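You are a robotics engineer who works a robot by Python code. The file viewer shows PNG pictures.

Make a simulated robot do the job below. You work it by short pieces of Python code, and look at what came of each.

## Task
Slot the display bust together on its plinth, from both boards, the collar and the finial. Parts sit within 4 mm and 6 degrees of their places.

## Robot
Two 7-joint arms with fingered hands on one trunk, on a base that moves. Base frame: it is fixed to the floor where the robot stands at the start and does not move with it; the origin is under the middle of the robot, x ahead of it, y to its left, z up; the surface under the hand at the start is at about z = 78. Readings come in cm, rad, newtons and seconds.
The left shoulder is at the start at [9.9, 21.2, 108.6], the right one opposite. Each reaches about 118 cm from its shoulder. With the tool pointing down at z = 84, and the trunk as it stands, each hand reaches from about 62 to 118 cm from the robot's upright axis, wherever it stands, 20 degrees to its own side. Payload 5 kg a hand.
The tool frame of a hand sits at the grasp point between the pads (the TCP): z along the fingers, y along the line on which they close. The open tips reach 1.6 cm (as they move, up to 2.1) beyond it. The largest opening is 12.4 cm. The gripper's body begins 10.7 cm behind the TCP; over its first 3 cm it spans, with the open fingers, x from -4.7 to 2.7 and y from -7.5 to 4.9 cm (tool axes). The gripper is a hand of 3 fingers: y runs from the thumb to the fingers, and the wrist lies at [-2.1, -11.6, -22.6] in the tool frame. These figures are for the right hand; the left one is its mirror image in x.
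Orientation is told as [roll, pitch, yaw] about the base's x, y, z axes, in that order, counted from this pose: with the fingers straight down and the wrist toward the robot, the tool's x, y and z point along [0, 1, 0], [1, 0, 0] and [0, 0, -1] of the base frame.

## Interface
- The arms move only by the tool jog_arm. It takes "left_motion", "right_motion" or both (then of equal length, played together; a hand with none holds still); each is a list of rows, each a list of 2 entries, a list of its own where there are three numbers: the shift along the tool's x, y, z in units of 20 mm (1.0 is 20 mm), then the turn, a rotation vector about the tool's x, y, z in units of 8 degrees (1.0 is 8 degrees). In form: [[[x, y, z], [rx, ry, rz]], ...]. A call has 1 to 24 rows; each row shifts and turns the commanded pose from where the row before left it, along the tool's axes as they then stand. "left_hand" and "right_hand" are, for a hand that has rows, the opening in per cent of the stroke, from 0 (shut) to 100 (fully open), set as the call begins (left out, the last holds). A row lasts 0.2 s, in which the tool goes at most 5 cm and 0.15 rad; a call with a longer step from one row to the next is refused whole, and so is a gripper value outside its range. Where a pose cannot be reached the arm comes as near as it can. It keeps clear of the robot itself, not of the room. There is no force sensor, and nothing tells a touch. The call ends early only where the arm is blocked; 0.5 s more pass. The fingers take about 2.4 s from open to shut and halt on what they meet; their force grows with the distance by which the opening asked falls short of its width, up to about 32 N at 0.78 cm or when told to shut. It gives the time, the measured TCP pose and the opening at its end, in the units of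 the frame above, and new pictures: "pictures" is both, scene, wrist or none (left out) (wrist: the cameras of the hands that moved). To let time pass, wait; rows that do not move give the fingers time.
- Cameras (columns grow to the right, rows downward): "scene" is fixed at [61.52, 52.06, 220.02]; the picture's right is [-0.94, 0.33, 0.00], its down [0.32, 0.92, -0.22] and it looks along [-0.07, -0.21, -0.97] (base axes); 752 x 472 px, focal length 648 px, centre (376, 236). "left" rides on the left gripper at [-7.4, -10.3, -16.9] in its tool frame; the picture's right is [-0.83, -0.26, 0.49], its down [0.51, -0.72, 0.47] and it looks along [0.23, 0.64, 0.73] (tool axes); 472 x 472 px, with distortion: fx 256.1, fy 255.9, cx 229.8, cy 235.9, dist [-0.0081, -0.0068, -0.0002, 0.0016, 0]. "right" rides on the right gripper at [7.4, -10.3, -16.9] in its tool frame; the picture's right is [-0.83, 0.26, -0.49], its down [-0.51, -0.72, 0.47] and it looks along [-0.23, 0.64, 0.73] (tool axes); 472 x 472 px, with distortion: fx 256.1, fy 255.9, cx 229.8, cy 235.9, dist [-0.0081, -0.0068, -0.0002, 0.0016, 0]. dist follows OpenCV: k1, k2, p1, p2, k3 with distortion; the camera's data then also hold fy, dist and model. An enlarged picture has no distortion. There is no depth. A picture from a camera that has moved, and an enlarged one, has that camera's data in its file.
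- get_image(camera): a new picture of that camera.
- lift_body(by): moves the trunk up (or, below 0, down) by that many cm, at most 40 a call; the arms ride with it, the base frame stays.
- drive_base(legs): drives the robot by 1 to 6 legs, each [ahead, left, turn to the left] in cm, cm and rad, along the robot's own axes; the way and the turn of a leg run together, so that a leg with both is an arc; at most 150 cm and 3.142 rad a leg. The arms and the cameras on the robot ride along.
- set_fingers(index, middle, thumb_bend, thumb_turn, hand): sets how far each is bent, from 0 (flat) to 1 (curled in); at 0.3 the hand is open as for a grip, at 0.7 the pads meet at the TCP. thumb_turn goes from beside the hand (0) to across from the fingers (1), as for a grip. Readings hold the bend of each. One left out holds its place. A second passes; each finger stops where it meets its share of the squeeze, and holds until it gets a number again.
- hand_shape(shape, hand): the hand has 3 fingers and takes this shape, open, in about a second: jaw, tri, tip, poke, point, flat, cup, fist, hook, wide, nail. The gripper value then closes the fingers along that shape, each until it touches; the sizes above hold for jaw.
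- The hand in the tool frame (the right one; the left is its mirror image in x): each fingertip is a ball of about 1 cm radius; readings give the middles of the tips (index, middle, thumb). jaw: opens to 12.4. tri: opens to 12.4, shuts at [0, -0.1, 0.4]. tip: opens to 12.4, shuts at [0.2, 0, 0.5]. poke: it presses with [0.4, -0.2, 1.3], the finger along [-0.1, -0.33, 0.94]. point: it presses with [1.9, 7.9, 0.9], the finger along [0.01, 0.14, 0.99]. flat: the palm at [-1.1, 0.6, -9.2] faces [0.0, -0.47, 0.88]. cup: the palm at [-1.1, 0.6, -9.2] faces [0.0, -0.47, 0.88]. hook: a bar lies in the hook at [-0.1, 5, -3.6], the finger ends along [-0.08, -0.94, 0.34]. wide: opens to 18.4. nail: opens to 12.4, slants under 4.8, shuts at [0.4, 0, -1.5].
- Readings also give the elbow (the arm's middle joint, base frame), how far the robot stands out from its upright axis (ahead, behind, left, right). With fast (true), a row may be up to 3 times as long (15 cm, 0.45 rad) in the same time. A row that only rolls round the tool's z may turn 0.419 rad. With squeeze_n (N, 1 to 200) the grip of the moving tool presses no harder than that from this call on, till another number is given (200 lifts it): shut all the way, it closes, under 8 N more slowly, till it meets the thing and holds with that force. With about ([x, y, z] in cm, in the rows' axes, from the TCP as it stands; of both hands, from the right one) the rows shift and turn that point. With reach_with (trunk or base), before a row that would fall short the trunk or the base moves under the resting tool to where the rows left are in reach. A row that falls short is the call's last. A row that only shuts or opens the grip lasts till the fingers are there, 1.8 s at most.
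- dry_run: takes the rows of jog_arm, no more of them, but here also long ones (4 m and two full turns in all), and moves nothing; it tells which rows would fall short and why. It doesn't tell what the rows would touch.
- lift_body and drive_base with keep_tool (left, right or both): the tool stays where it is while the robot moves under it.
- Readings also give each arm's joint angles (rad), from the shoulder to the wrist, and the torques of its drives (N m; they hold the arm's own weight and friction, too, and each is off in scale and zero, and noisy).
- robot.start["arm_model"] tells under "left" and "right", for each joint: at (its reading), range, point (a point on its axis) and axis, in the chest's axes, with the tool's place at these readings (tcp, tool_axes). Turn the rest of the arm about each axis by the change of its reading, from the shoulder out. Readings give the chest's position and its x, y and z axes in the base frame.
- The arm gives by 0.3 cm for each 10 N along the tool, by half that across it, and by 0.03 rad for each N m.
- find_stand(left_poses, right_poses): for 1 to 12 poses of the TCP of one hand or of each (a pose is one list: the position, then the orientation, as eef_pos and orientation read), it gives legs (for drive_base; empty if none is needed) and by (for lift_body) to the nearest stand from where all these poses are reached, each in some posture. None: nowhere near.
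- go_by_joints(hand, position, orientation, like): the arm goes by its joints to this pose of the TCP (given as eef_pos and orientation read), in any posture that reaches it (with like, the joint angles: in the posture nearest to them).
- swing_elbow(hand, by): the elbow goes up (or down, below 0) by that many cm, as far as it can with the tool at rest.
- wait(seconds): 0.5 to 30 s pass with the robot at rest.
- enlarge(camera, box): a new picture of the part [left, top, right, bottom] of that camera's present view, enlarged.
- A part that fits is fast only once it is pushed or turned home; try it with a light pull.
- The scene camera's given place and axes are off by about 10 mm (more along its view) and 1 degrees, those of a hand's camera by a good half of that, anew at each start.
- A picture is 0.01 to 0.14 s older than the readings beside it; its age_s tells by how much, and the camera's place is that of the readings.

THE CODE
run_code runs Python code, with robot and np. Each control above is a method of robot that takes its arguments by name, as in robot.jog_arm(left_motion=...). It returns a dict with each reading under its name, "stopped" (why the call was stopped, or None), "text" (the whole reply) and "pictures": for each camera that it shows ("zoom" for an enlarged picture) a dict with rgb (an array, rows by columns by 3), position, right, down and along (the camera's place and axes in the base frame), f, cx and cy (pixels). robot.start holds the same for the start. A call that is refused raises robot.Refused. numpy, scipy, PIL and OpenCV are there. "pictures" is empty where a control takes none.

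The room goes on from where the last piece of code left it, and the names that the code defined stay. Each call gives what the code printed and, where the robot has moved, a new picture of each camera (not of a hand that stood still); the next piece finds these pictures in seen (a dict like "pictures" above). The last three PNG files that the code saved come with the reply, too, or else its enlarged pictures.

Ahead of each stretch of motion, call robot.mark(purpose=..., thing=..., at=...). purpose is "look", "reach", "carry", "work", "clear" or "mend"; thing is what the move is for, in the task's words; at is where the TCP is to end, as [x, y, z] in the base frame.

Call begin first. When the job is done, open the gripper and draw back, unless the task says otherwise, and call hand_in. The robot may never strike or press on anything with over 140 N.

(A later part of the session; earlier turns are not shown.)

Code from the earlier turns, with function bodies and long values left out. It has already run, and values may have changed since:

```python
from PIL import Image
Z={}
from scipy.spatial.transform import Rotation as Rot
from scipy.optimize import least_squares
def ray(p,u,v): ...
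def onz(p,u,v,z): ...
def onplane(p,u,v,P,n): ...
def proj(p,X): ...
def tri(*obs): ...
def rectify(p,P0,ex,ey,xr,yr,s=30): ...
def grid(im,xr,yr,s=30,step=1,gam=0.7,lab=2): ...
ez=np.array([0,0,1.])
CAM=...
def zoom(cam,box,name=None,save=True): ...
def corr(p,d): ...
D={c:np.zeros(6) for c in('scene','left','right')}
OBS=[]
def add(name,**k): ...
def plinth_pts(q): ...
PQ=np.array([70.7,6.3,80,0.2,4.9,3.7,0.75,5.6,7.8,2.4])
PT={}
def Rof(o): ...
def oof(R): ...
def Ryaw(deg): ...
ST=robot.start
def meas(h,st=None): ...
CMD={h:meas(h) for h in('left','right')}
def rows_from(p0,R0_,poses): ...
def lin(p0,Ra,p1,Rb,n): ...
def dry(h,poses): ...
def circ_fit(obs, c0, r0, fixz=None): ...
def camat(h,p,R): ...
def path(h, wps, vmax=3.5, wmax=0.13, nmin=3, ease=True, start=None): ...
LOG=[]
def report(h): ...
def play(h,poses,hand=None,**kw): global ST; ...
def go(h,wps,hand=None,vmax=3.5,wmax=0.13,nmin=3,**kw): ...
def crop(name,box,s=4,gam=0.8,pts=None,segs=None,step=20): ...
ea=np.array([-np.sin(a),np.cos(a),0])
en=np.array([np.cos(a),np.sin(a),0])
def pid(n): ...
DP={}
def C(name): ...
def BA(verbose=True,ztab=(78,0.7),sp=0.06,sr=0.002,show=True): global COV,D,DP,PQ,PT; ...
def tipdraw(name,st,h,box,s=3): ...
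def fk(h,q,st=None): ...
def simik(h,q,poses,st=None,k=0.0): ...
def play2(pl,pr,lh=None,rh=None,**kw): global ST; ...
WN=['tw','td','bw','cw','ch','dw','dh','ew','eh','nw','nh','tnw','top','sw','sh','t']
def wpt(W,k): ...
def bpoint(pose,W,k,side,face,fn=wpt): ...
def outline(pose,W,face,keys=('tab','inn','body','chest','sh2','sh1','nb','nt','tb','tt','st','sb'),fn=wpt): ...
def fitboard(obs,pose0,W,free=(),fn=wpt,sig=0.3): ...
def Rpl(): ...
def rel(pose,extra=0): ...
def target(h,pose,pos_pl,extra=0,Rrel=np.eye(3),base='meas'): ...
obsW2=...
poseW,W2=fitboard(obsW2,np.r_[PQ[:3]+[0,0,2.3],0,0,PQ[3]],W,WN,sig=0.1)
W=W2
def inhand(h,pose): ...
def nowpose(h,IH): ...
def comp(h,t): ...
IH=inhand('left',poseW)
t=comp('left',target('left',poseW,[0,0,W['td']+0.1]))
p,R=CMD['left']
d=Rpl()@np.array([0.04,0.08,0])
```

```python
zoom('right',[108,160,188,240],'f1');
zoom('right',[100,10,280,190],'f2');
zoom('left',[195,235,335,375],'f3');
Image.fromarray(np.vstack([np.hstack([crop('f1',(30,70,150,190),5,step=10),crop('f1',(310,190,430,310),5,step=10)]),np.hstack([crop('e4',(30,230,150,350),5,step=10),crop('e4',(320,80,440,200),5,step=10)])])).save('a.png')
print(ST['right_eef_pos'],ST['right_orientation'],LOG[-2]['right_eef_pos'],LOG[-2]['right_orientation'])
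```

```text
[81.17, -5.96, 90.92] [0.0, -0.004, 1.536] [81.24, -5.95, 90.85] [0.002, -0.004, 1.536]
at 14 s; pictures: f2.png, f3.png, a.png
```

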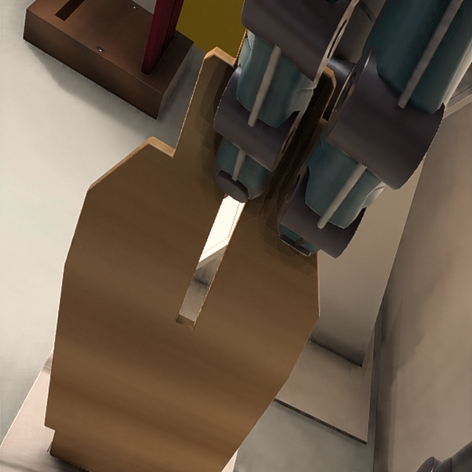

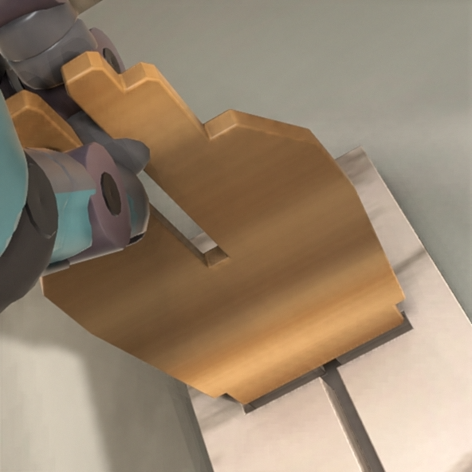

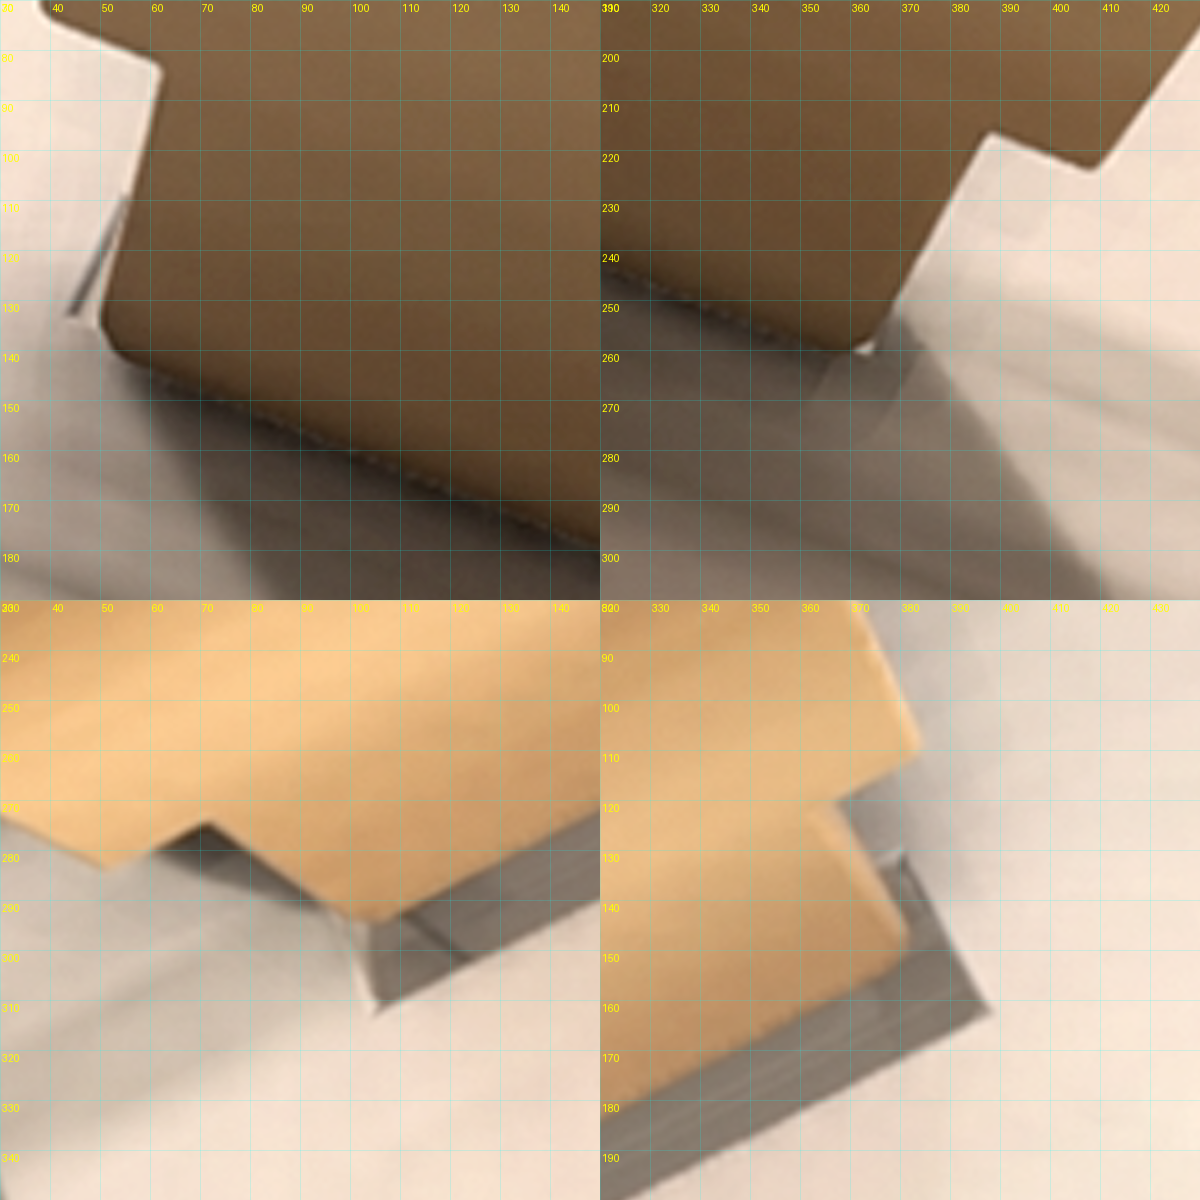

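```python
p,R=CMD['left'];d=Rpl()@np.array([-0.02,0.13,0])
robot.mark(purpose='mend',thing='wooden board',at=list(p+d+[0,0,1.0]))
play('left',[(p+[0,0,0.6],R),(p+[0,0,1.0]+d*0.3,R),(p+d+[0,0,1.0],R)])
rel(nowpose('left',IH));print(ST['left_fingertips'],ST['left_joint torques'])
zoom('right',[108,160,188,240],'g1');
zoom('left',[250,305,330,385],'g4');
Image.fromarray(np.vstack([np.hstack([crop('g1',(30,60,150,180),5,step=10),crop('g1',(310,180,430,300),5,step=10)]),np.hstack([crop('g4',(30,230,150,350),5,step=10),crop('g4',(320,80,440,200),5,step=10)])])).save('a.png')
```

```text
left at [70.28  6.86 98.27] rpy [ -3.32  -7.1  -82.28] | err [0.04 0.03 0.06] [-0.14 -0.2   0.1 ] gap 0.04 t 15.0
in plinth frame: pos [0.02 0.03 1.88] rot deg [-0.33 -0.15  0.09]
[[-0.9, 0.6, 0.26], [1.89, 1.04, 0.41], [-0.16, -0.79, 0.35]] [27.64, 3.46, 18.61, -5.17, 0.75, 1.1, 0.29]
at 15 s; pictures: scene, g1.png, g4.png, a.png
```

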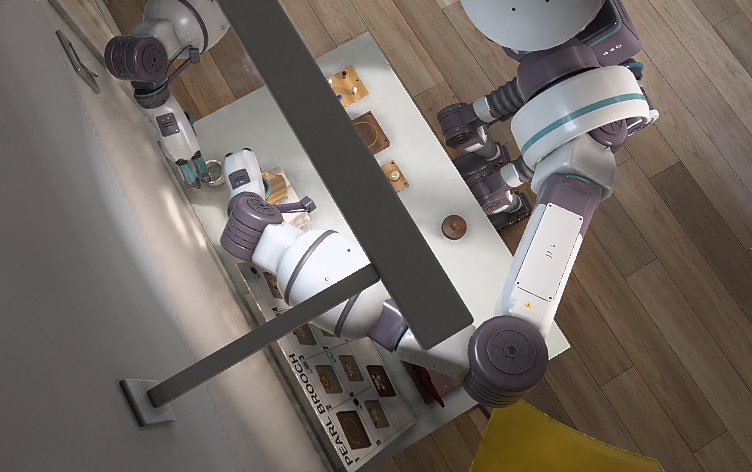

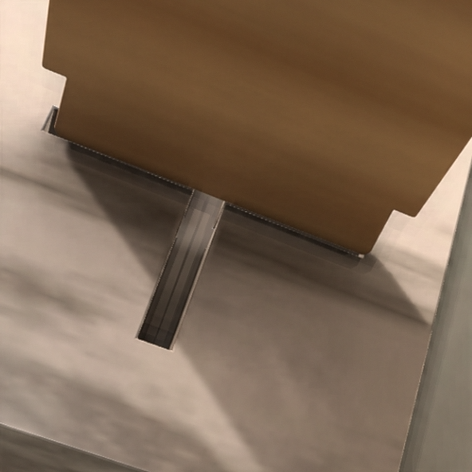

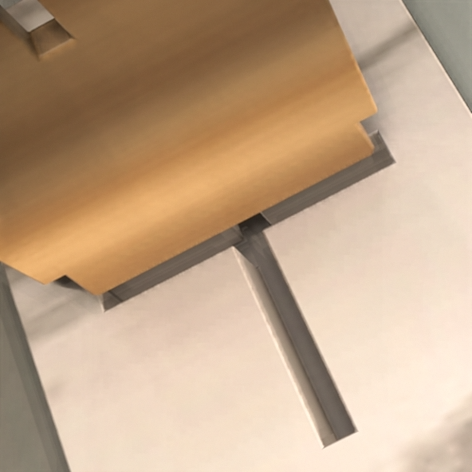

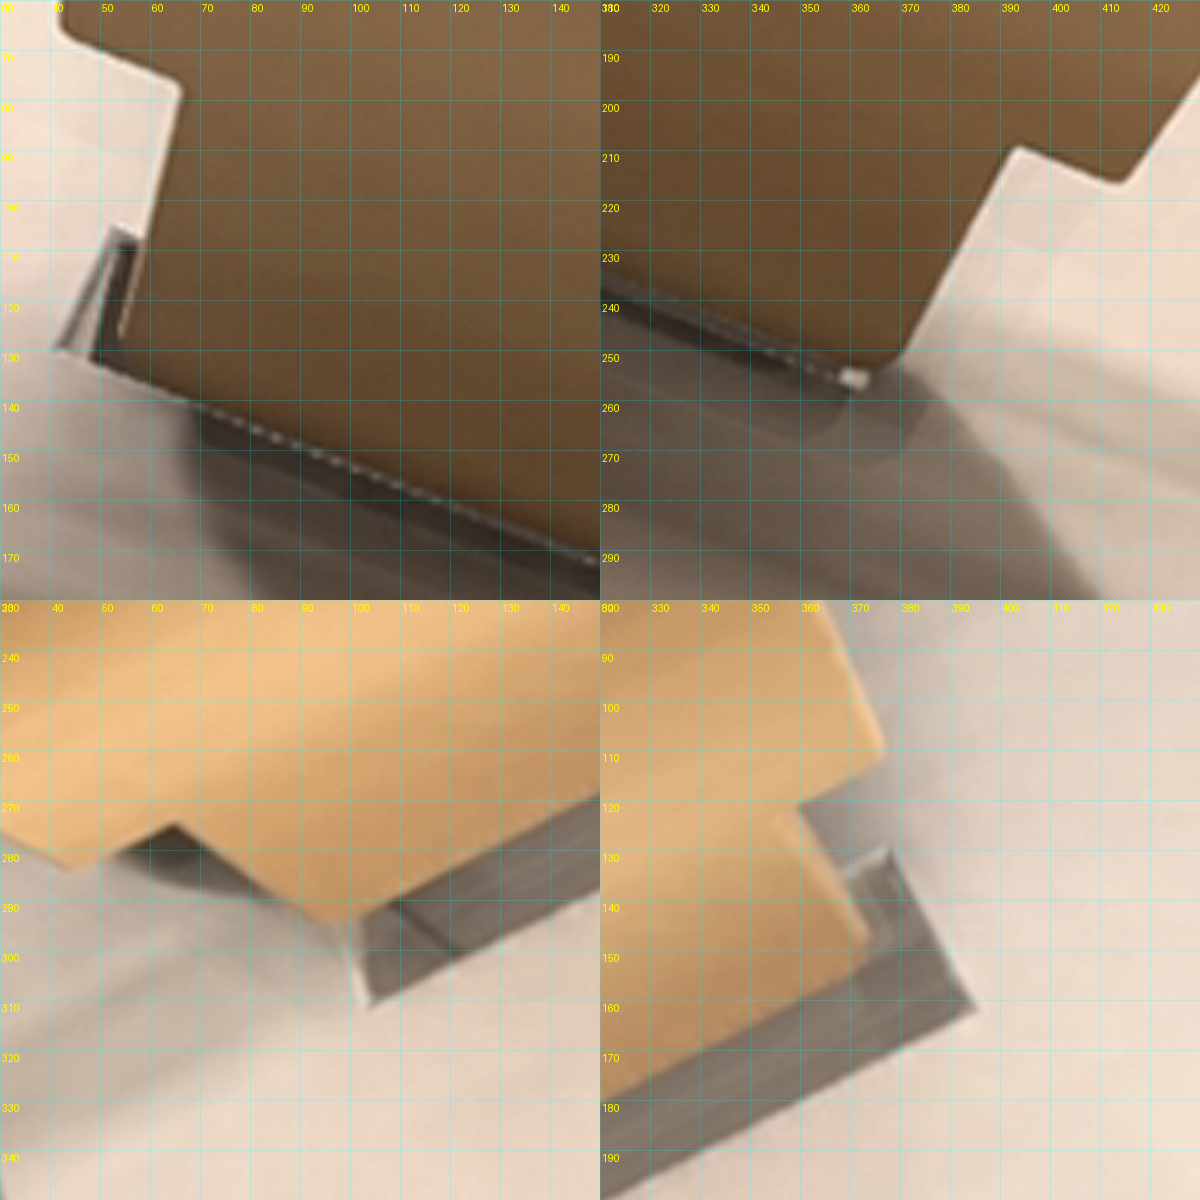

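```python
add('g1',Snp=(52,105),Snm=(40.5,130),Sfm=(363.5,258),Lmn=(135,338),Lmf=(173,351))
add('g4',Snp=(396,162),Snm=(378,129),Sfp=(104,312),Lpf=(323,448),Lpn=(358,431))
def localcam(name,obs,sp=0.1,sr=0.003):
    P=plinth_pts(PQ);X=np.array([P[k] for k in obs]);uv=np.array(list(obs.values()),float)
    f=lambda d:np.r_[(proj(corr(Z[name],D[CAM[name]]+d),X)-uv).ravel()/0.8,d/np.r_[[sp]*3,[sr]*3]]
    s=least_squares(f,np.zeros(6));DP[pid(name)]=s.x;print(name,s.x[:3],np.rad2deg(s.x[3:]),'res',np.abs(s.fun[:-6]).max()*0.8)
for n in('g1','g4'): localcam(n,{a:uv for p,a,uv in OBS if p==n})
zoom('right',[100,10,280,190],'g2');zoom('left',[195,235,335,375],'g3')
ob=[('g1','body',-1,-1,(41,66)),('g1','inn',-1,-1,(66.5,77)),('g1','tab',-1,-1,(52.5,130)),('g1','tab',1,-1,(367.5,255.5)),('g1','inn',1,-1,(393,208.5)),('g1','body',1,-1,(414,217.5)),
('g4','body',-1,1,(377,111)),('g4','inn',-1,1,(359,121)),('g4','tab',-1,1,(374,151)),('g4','tab',1,1,(96,296)),('g4','inn',1,1,(65,274)),('g4','body',1,1,(44,285)),('g4','sb',1,1,(40,54)),('g4','sb',-1,1,(77,38))]
for t_ in (0.5,0.6):
    W['t']=t_;poseW,_=fitboard(ob,nowpose('left',IH),W);rel(poseW)
    for sd_ in(-1,1): print([Rpl().T@(bpoint(poseW,W,'tab',sd_,f)-PQ[:3]) for f in(-1,1)])
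a=crop('g3',(0,0,472,472),1.6,segs=[outline(poseW,W,1)],step=0);b=crop('g2',(0,0,472,472),1.6,segs=[outline(poseW,W,-1)],step=0)
Image.fromarray(np.hstack([a,b])).save('a.png')
```

```text
g1 [-0.02 -0.05  0.05] [-0.06  0.07  0.12] res 0.8362106338961439
g4 [-0.05  0.   -0.11] [-0.03 -0.03  0.14] res 0.8519300736836328
rms 1.3103574565014122 [(('g1', 'tab', -1, -1), [0.4, 3.7]), (('g4', 'inn', -1, 1), [-2.8, 1.2])]
sd [0.01 0.01 0.02 0.16 0.12 0.16]
in plinth frame: pos [ 0.11 -0.16  1.95] rot deg [-0.88 -0.66  0.25]
[array([-3.33, -0.45,  0.12]), array([-3.33,  0.05,  0.11])]
[array([ 3.59, -0.42,  0.2 ]), array([3.59, 0.08, 0.19])]
rms 1.3466290925794173 [(('g1', 'tab', -1, -1), [-0.3, 3.8])]
sd [0.01 0.01 0.02 0.16 0.12 0.16]
in plinth frame: pos [ 0.1  -0.17  2.03] rot deg [-0.94 -0.71  0.24]
[array([-3.33, -0.52,  0.19]), array([-3.34,  0.08,  0.18])]
[array([ 3.59, -0.49,  0.28]), array([3.58, 0.11, 0.27])]
at 15 s; pictures: g2.png, g3.png, a.png
```

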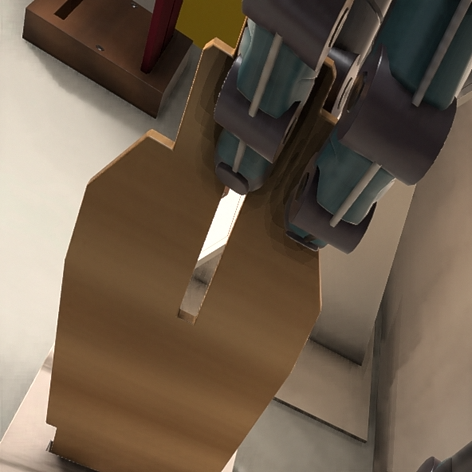

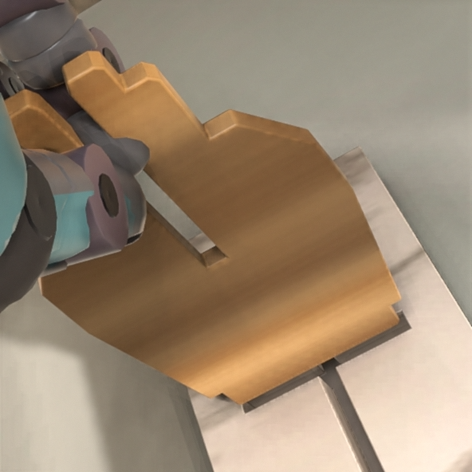

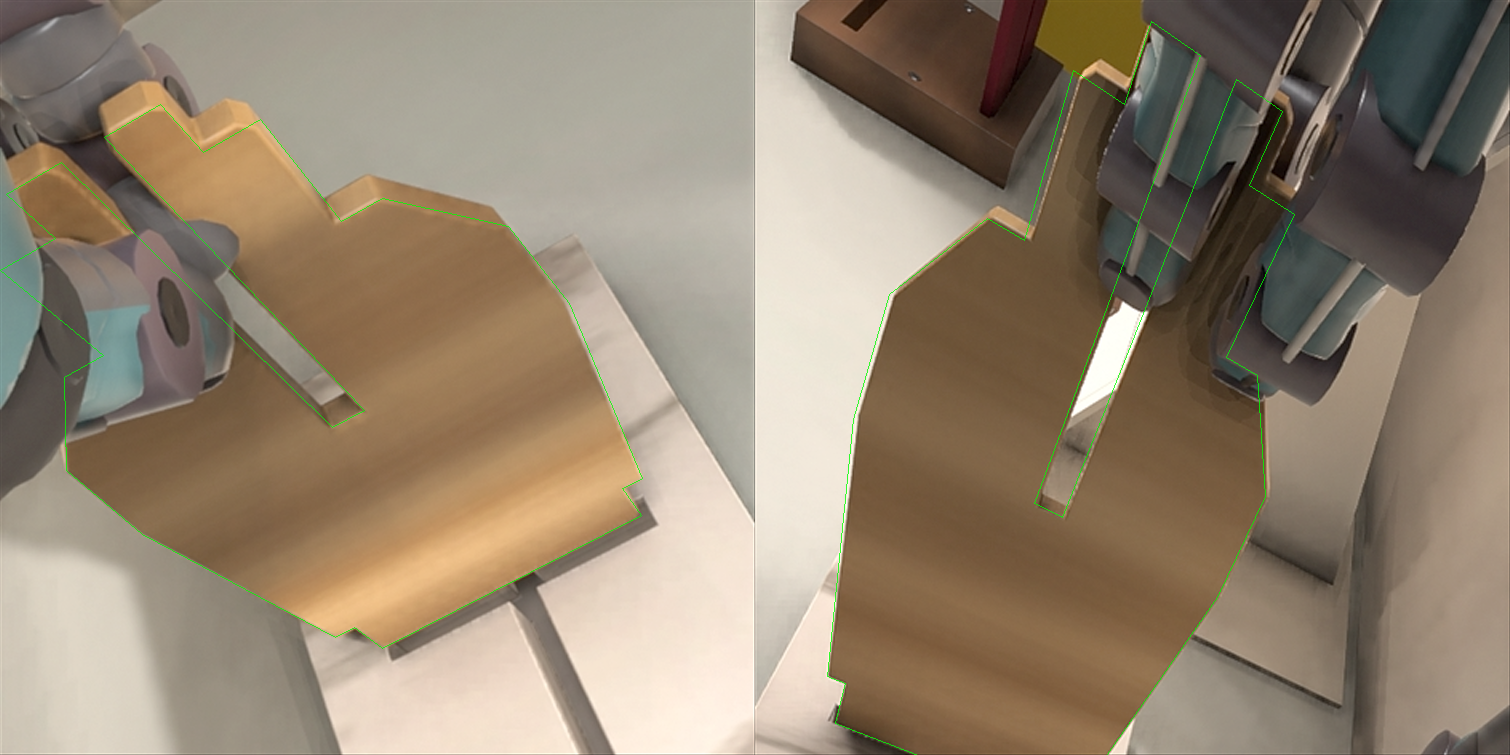

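```python
W['t']=0.55;poseW,_=fitboard(ob,nowpose('left',IH),W);poseW[3:]=(Rot.from_rotvec(Rpl()@np.deg2rad([0.05,0.2,0]))*Rot.from_rotvec(poseW[3:])).as_rotvec();rel(poseW)
IH=inhand('left',poseW)
t=comp('left',target('left',poseW,[-0.02,0.04,W['td']+0.18]))
print(t[0]-CMD['left'][0])
robot.mark(purpose='carry',thing='wooden board',at=list(t[0]-[0,0,2]))
play('left',[t,t,(t[0]-[0,0,0.3],t[1]),(t[0]-[0,0,0.6],t[1])])
rel(nowpose('left',IH));print(ST['left_fingertips'],ST['left_joint torques'])
zoom('right',[108,160,188,240],'h1');
zoom('left',[250,305,330,385],'h4');
```

```text
rms 1.3155102006343344 [(('g1', 'tab', -1, -1), [0.0, 3.8])]
sd [0.01 0.01 0.02 0.16 0.12 0.16]
in plinth frame: pos [ 0.11 -0.16  1.99] rot deg [-0.86 -0.48  0.25]
[ 0.01 -0.03 -0.01]
left at [70.37  6.83 97.9 ] rpy [ -3.78  -6.42 -82.56] | err [0.12 0.02 0.3 ] [-0.27 -0.29  0.01] gap 0.08 t 16.1
in plinth frame: pos [ 0.07 -0.01  1.62] rot deg [-0.15 -0.06 -0.09]
[[-0.91, 0.74, 0.37], [1.99, 0.94, 0.44], [0.24, -0.76, 0.15]] [25.82, 4.23, 16.47, -5.0, 0.54, 0.32, 0.31]
at 16 s; pictures: scene, left, h1.png, h4.png
```

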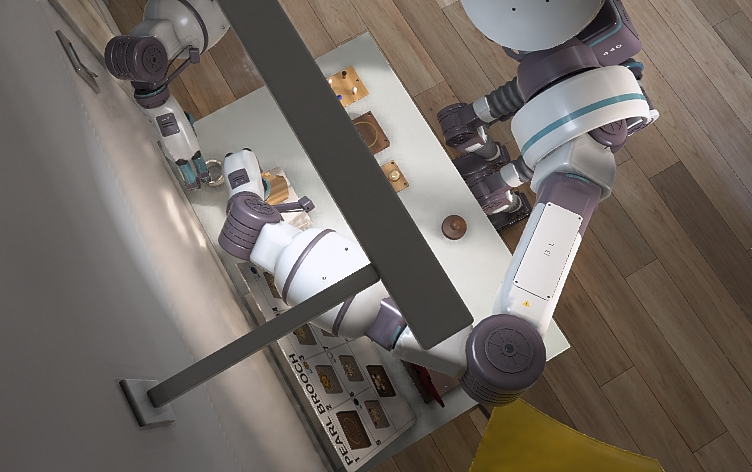

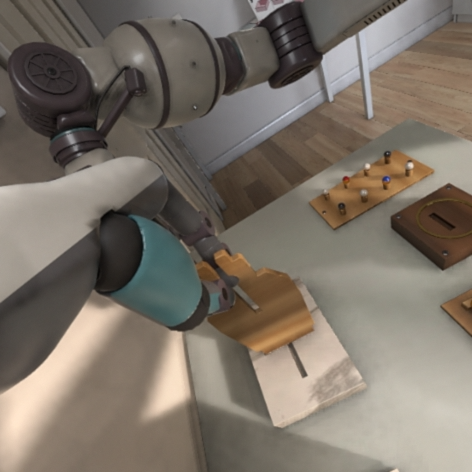

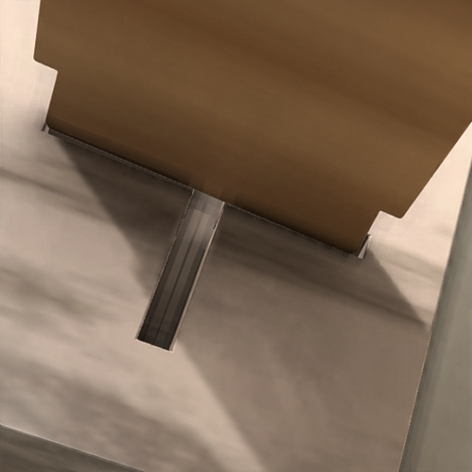

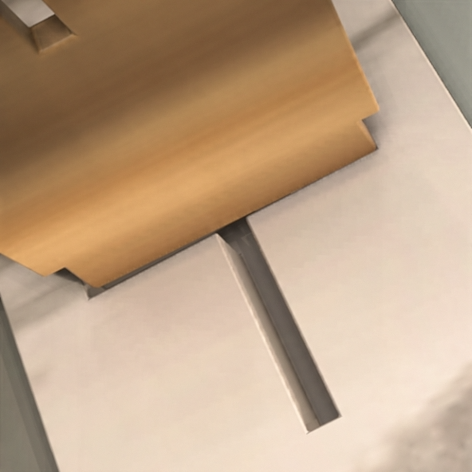

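```python
zoom('right',[100,10,280,190],'h2');zoom('left',[195,235,335,375],'h3')
Image.fromarray(np.vstack([np.hstack([crop('h1',(20,45,140,165),5,step=10),crop('h1',(300,180,420,300),5,step=10)]),np.hstack([crop('h4',(30,220,150,340),5,step=10),crop('h4',(300,80,420,200),5,step=10)])])).save('a.png')
```

```text
at 16 s; pictures: h2.png, h3.png, a.png
```

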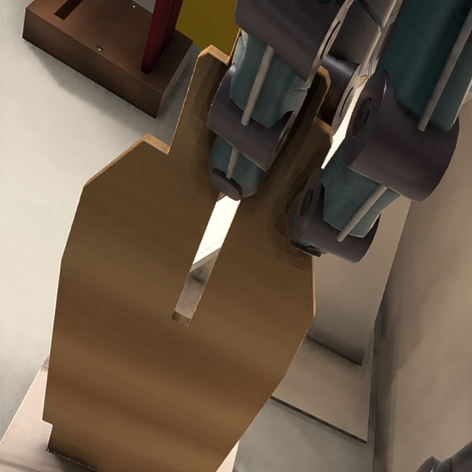

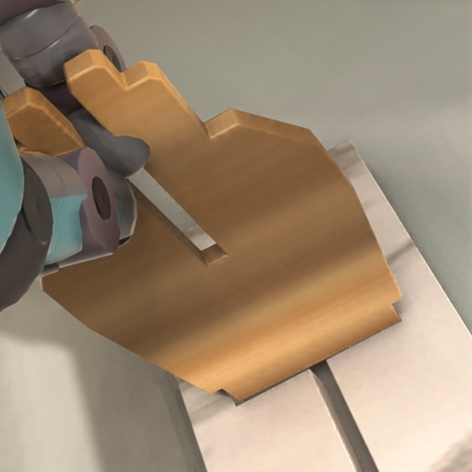

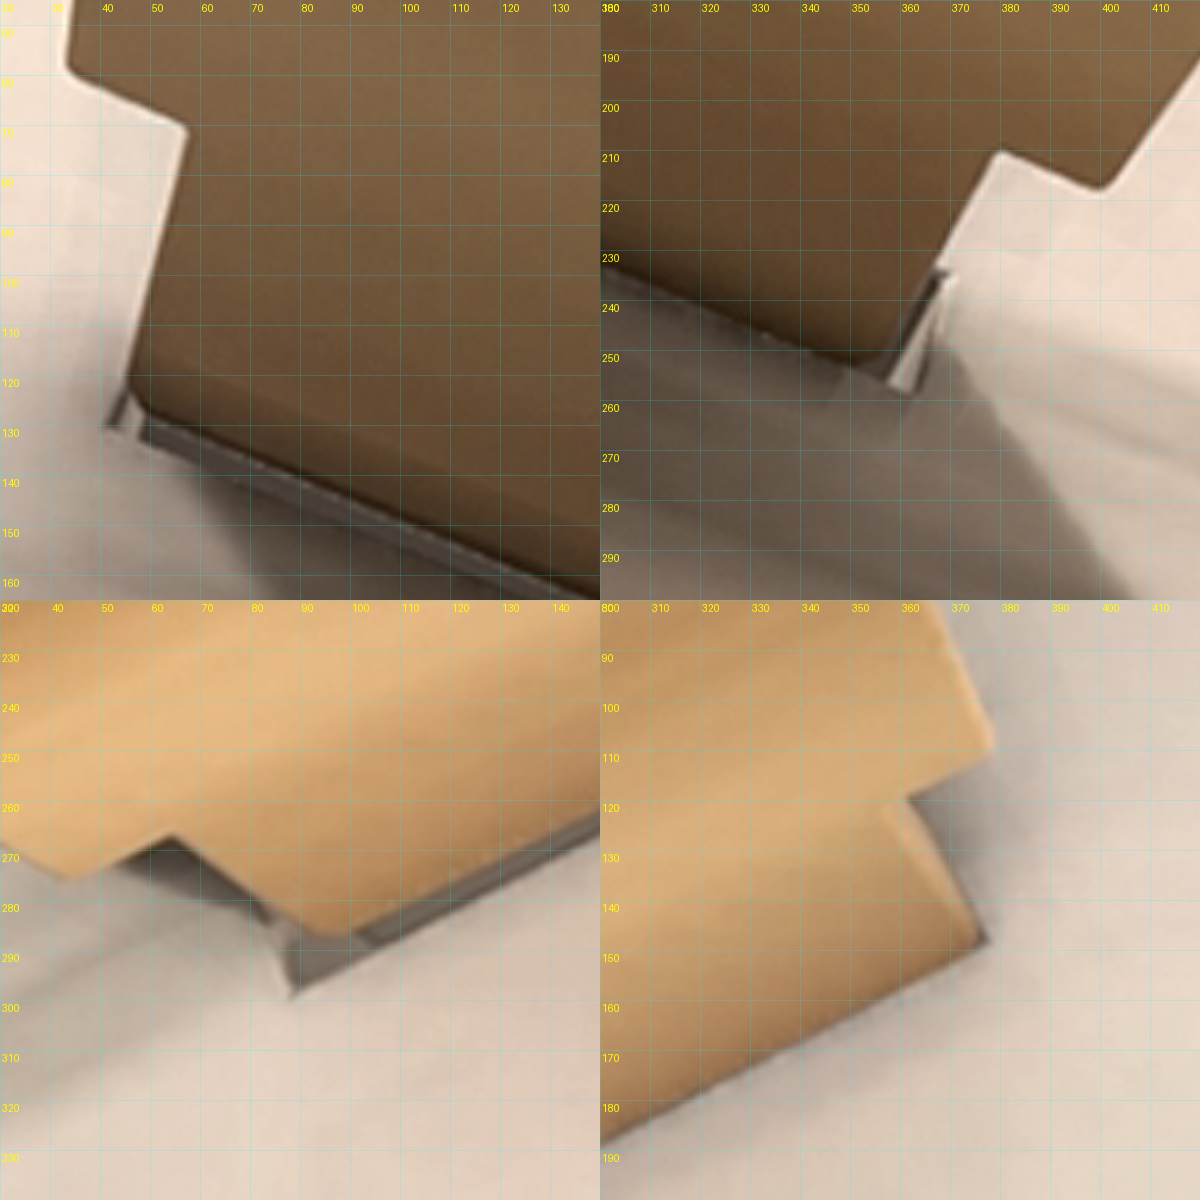

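```python
localcam('h1',dict(Snm=(40,130.5),Sfm=(363,259),Sfp=(370.5,234),Lmn=(135,338),Lmf=(173,351)))
localcam('h4',dict(Snp=(378.5,148.5),Sfp=(88,299.5),Lpf=(307,433),Lpn=(342,416),Cfp=(218,233),Cnp=(246,217)))
ob=[('h1','body',-1,-1,(32.5,59.5)),('h1','inn',-1,-1,(57.5,70)),('h1','tab',-1,-1,(44.5,126)),('h1','tab',1,-1,(355.5,255.5)),('h1','inn',1,-1,(379.5,209.5)),('h1','body',1,-1,(401,219)),
('h4','body',-1,1,(379,110)),('h4','inn',-1,1,(360,120)),('h4','tab',-1,1,(375,150)),('h4','tab',1,1,(96,289)),('h4','inn',1,1,(64,266.5)),('h4','body',1,1,(44,277)),('h4','sb',1,1,(39,53)),('h4','sb',-1,1,(77,35)),
('h2','sh2',-1,-1,(83,187)),('h2','sh1',-1,-1,(145,143)),('h2','nt',-1,-1,(198,56)),('h2','sh2',1,-1,(314,317)),('h2','sb',-1,-1,(171,320)),('h2','sb',1,-1,(189,326)),
('h3','nb',-1,1,(212,139)),('h3','sh1',-1,1,(239,124)),('h3','tt',-1,1,(99,64)),('h3','sh2',1,1,(42,290)),('h3','sh2',-1,1,(319,143))]
poseW,_=fitboard(ob,nowpose('left',IH),W);rel(poseW)
for sd_ in(-1,1): print([Rpl().T@(bpoint(poseW,W,'tab',sd_,f)-PQ[:3]) for f in(-1,1)])
```

```text
h1 [-0.01 -0.04  0.03] [-0.04  0.06  0.16] res 0.9055146549449091
h4 [ 0.02 -0.02 -0.13] [-0.01  0.07  0.02] res 1.7980891029824875
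rms 0.9773412752591227 []
sd [0.01 0.01 0.01 0.08 0.06 0.13]
in plinth frame: pos [-0.09  0.03  1.74] rot deg [-0.23  0.2  -1.19]
[array([-3.56, -0.18, -0.05]), array([-3.55,  0.37, -0.05])]
[array([ 3.36, -0.33, -0.07]), array([ 3.37,  0.22, -0.07])]
at 16 s; pictures: none, as the robot has not moved
```

```python
IH=inhand('left',poseW)
t=comp('left',target('left',poseW,[0.04,-0.01,1.80]))
print(t[0]-CMD['left'][0])
robot.mark(purpose='carry',thing='wooden board',at=list(t[0]-[0,0,1.7]))
play('left',[t,t,(t[0]-[0,0,0.25],t[1]),(t[0]-[0,0,0.5],t[1])])
rel(nowpose('left',IH));print(ST['left_fingertips'],ST['left_joint torques'])
zoom('right',[108,160,188,240],'i1');
zoom('left',[250,305,330,385],'i4');
```

```text
[ 0.08 -0.06  0.07]
left at [70.34  6.77 97.35] rpy [ -4.07  -6.02 -81.99] | err [0.01 0.03 0.18] [-0.17  0.19 -0.64] gap 0.09 t 17.3
in plinth frame: pos [-0.19  0.07  1.19] rot deg [ 0.18  0.46 -0.64]
[[-0.78, 0.71, 0.25], [1.99, 0.94, 0.44], [0.24, -0.76, 0.15]] [27.04, 3.14, 17.47, -5.98, 0.59, 1.13, 0.29]
at 17 s; pictures: scene, left, i1.png, i4.png
```

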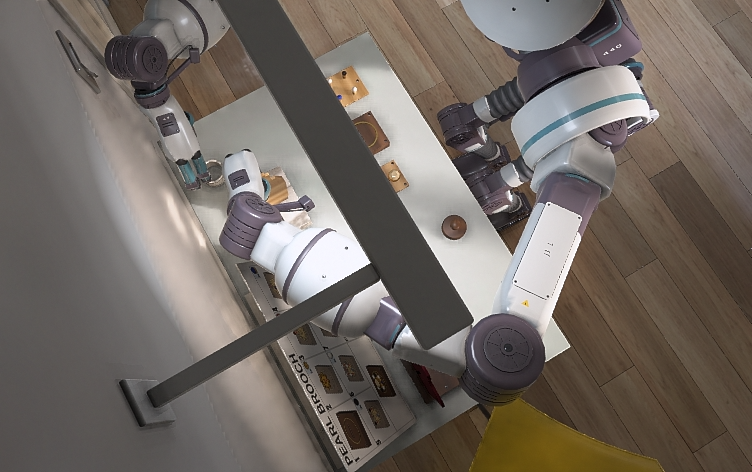

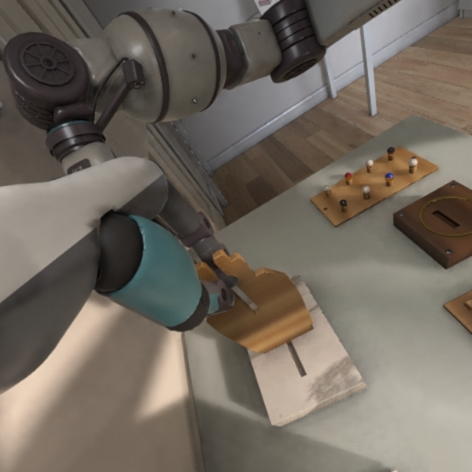

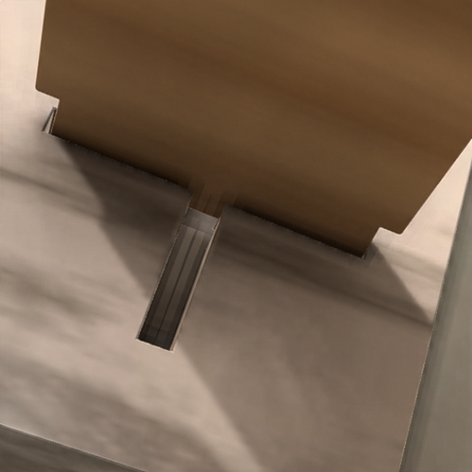

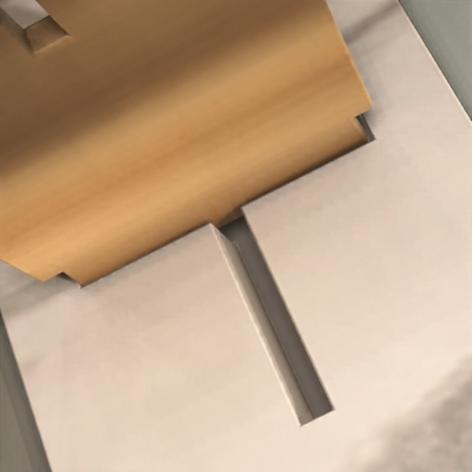

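```python
p,R=CMD['left']
robot.mark(purpose='work',thing='wooden board',at=list(p-[0,0,1.3]))
play('left',[(p-[0,0,z],R) for z in (0.4,0.8,1.2,1.5,1.7)])
rel(nowpose('left',IH));print(ST['left_fingertips'],ST['left_joint torques'])
zoom('right',[108,160,188,240],'j1');
zoom('left',[250,305,330,385],'j4');
zoom('right',[100,20,280,200],'j2');
```

```text
left at [70.18  6.69 96.21] rpy [ -3.95  -6.19 -81.53] | err [-0.15 -0.05  0.74] [-0.33  0.05 -0.17] gap 0.12 t 18.8
in plinth frame: pos [-0.33 -0.03  0.05] rot deg [ 0.    0.36 -0.17]
[[-0.74, 0.57, 0.29], [1.73, 1.27, 0.51], [0.32, -0.75, 0.22]] [22.33, 3.97, 10.87, -5.31, -0.63, 0.06, 0.11]
at 19 s; pictures: scene, left, j1.png, j4.png, j2.png
```

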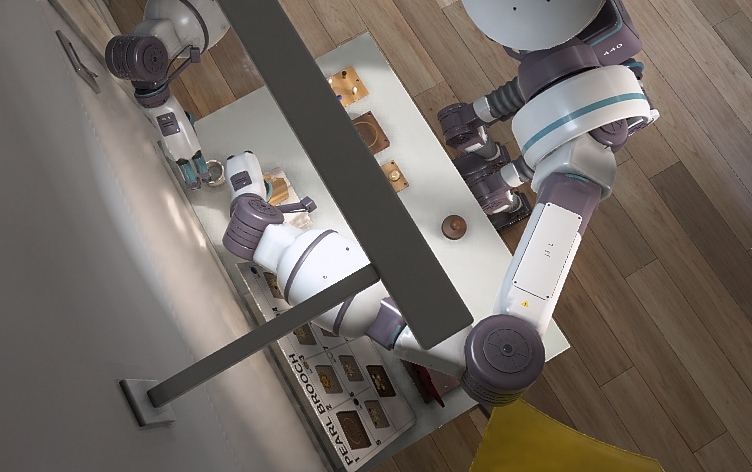

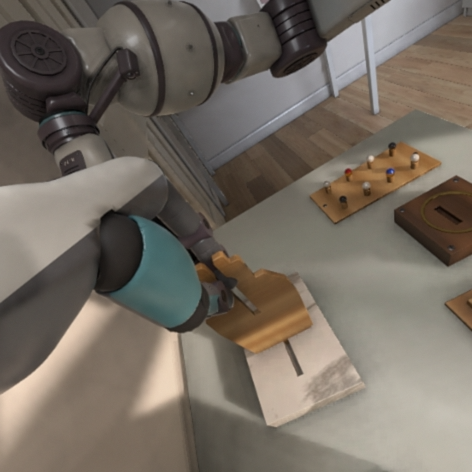

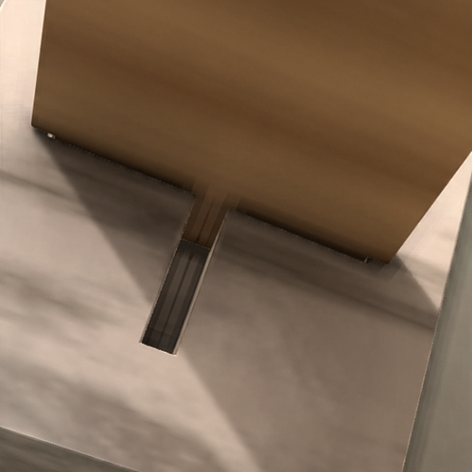

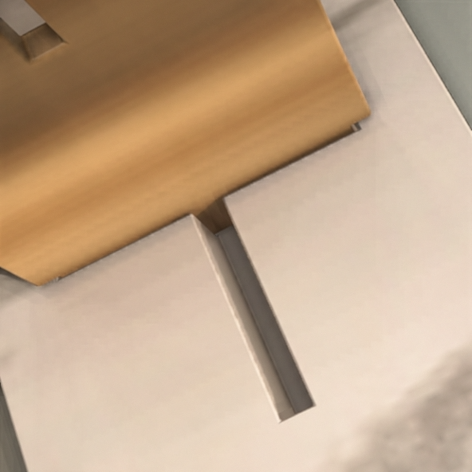

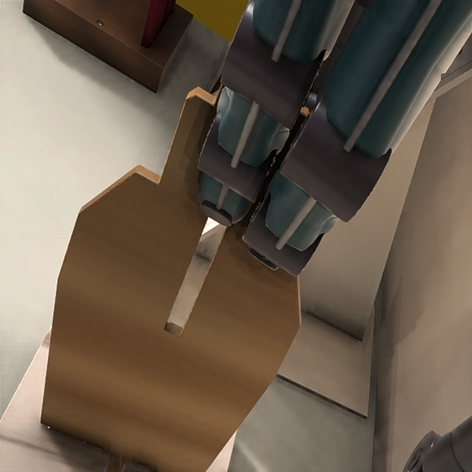

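```python
localcam('j1',dict(Lmn=(139,343),Lmf=(176,355),Cnm=(195,187),Cfm=(231,205)))
localcam('j4',dict(Lpf=(280,422),Lpn=(316,405),Cfp=(191,213),Cnp=(223,196),Snp=(359,131)))
ob=[('j1','body',-1,-1,(31,124)),('j1','body',1,-1,(390,263)),('j4','body',-1,1,(371,117)),('j4','body',1,1,(40,287)),('j4','sb',1,1,(29,61)),('j4','sb',-1,1,(68,42)),
('j2','sh2',-1,-1,(78,213)),('j2','sh1',-1,-1,(134,172)),('j2','nt',-1,-1,(187,98)),('j2','sb',-1,-1,(164,332)),('j2','sb',1,-1,(182,338)),('j2','sh2',1,-1,(299,328))]
poseW,_=fitboard(ob,nowpose('left',IH),W);rel(poseW)
crop('j1',(10,100,410,300),3,step=0,gam=0.55).save('a.png')
```

```text
j1 [-0.07 -0.12  0.31] [-0.28  0.03  0.03] res 4.381172174040387
j4 [-0.06 -0.09 -0.11] [0.05 0.03 0.02] res 2.181184998246067
rms 1.2892288043159996 []
sd [0.01 0.02 0.02 0.15 0.11 0.24]
in plinth frame: pos [ 0.08  0.02 -0.04] rot deg [0.48 0.07 0.73]
at 19 s; pictures: a.png
```

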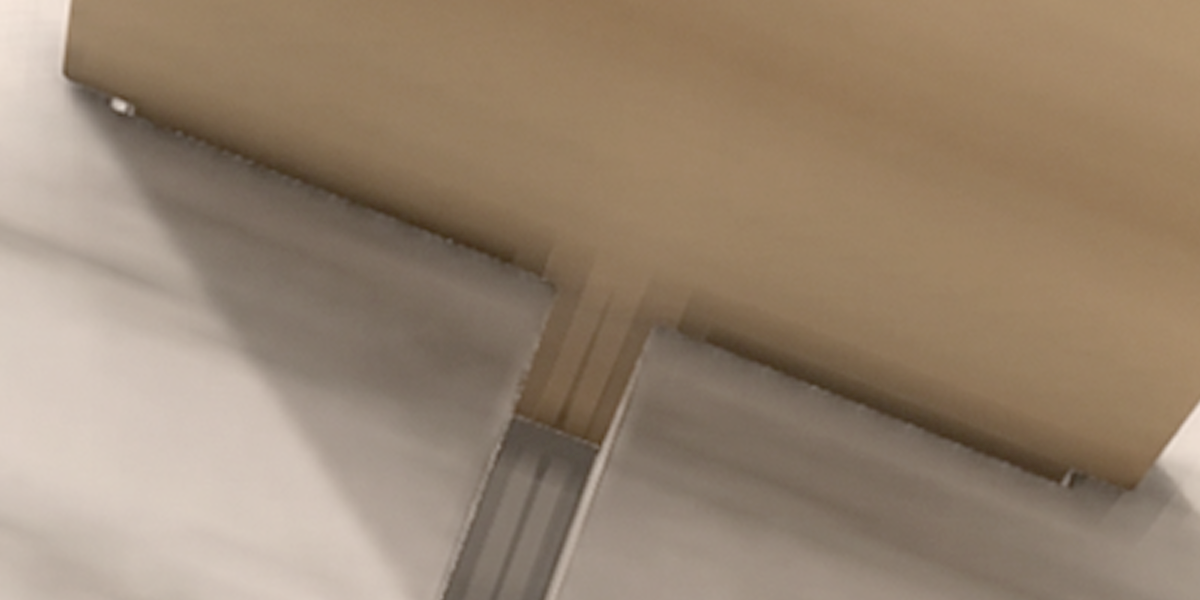

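```python
Image.fromarray(np.array(crop('a2',(0,80,472,380),2.6,gam=0.5))).save('a.png')
crop('a3',(160,30,440,450),2.4,gam=0.5).save('b.png')
for k in ['w1','w7','rsnm','rsfm','scr1','scr2']: print(k,np.array([PT[k]@en,PT[k]@ea,PT[k][2]]))
```

```text
w1 [52.28 40.28 98.13]
w7 [52.26 41.29 98.28]
rsnm [52.87 35.85 80.22]
rsfm [53.59 35.82 80.26]
scr1 [56.75 46.28 80.  ]
scr2 [56.77 35.09 80.13]
at 19 s; pictures: a.png, b.png
```

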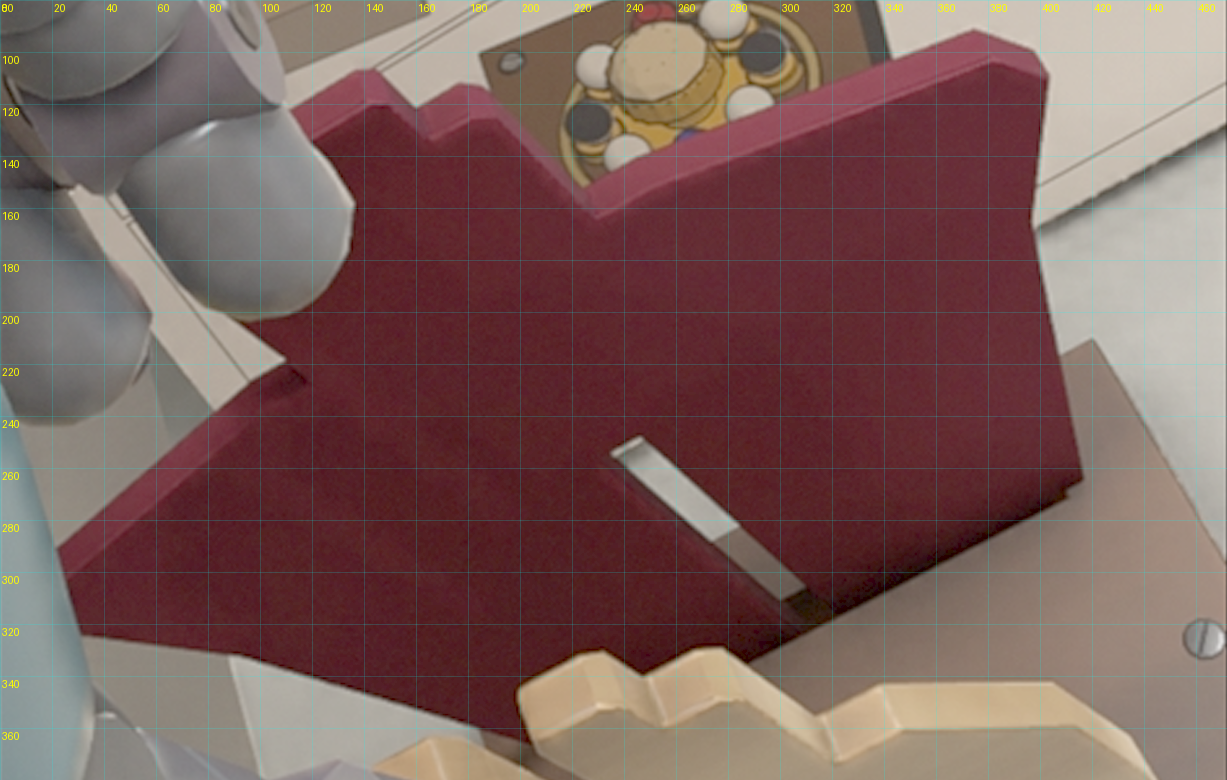

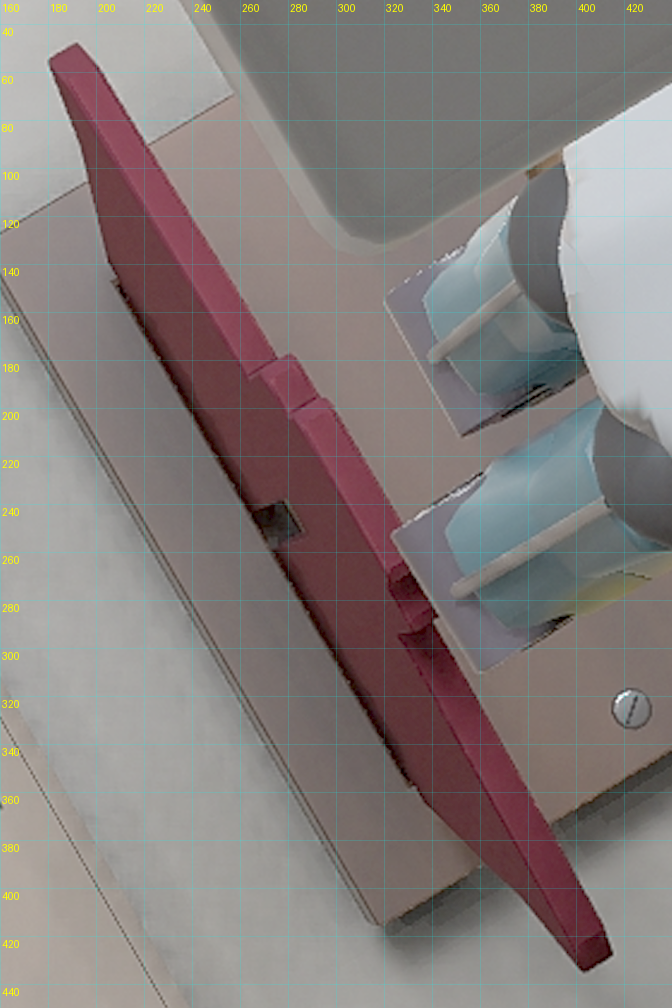

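```python
B0=dict(tw=4.46,td=1.8,bw=5.05,cw=6.7,ch=8.3,dw=7.85,dh=11.45,fw=7.4,fh=12.7,ew=2.95,eh=13.83,nw=2.21,nh=16.95,tnw=1.27,top=18.18,sw=0.33,sh=8.4,t=0.55)
def rpt(W,k):
    return dict(s0=(W['sw'],-W['td']),tab=(W['tw'],-W['td']),inn=(W['tw'],0),body=(W['bw'],0),waist=(W['cw'],W['ch']),sh3=(W['dw'],W['dh']),sh2=(W['fw'],W['fh']),sh1=(W['ew'],W['eh']),nb=(W['nw'],W['eh']),nt=(W['nw'],W['nh']),tb=(W['tnw'],W['nh']),tt=(W['tnw'],W['top']),sb=(W['sw'],W['sh']))[k]
RK=('sb','s0','tab','inn','body','waist','sh3','sh2','sh1','nb','nt','tb','tt')
obR=[('a2','body',-1,1,(416.5,264)),('a2','inn',-1,1,(409,267.5)),('a2','waist',-1,1,(397,166)),('a2','sh3',-1,1,(403.5,109)),('a2','sh2',-1,1,(382,104)),('a2','nb',-1,1,(230,164)),('a2','nb',1,1,(118,227)),('a2','tb',-1,1,(166,134)),('a2','tt',-1,1,(147,119)),('a2','nt',-1,1,(188,123)),('a2','waist',1,1,(93,332)),('a2','sb',-1,1,(246.5,247.5)),('a2','sh2',-1,-1,(375,91.5)),
('a3','sh3',-1,-1,(180,56)),('a3','sh3',-1,1,(192,48)),('a3','sh3',1,-1,(403,435)),('a3','sh3',1,1,(415.5,428)),('a3','body',-1,-1,(205,138)),('a3','body',1,-1,(338,365)),('a3','nb',-1,-1,(263.5,187)),('a3','nb',1,-1,(325.5,295)),('a3','sb',-1,-1,(278,238)),('a3','sb',1,-1,(286,253)),('a3','tt',-1,1,(297,195)),('a3','nt',-1,1,(282,177))]
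poseR,B=fitboard(obR,np.r_[60.3*en+40.8*ea+80.3*ez,0,0,np.deg2rad(100.8)],B0,['bw','cw','ch','dw','dh','fw','fh','sh'],fn=rpt)
print({k:round(float(v),2) for k,v in B.items()})
Rb=Rot.from_rotvec(poseR[3:]).as_matrix();print(poseR[:3]@en,poseR[:3]@ea,poseR[2],Rb.T@en,Rb[:,2]@en,np.rad2deg(np.arctan2(Rb[1,0],Rb[0,0])))
a=crop('a2',(0,0,472,472),1.6,gam=0.5,segs=[outline(poseR,B,1,RK,rpt)],step=0);b=crop('a3',(100,0,572,472),1.6,gam=0.5,segs=[outline(poseR,B,-1,RK,rpt)],step=0)
Image.fromarray(np.hstack([a,b])).save('a.png')
```

```text
rms 1.4897474443272185 [(('a2', 'inn', -1, 1), [-7.0, 3.7]), (('a2', 'tb', -1, 1), [-1.8, 2.4])]
sd [0.03 0.03 0.04 0.15 0.16 0.14]
{'tw': 4.46, 'td': 1.8, 'bw': 5.17, 'cw': 6.74, 'ch': 8.34, 'dw': 7.95, 'dh': 11.53, 'fw': 7.43, 'fh': 12.48, 'ew': 2.95, 'eh': 13.83, 'nw': 2.21, 'nh': 16.95, 'tnw': 1.27, 'top': 18.18, 'sw': 0.33, 'sh': 8.34, 't': 0.55}
60.30599890522538 40.684208497123805 80.09910946891678 [-0. -1. -0.] -7.850574244271537e-05 100.98365761996406
at 19 s; pictures: a.png
```

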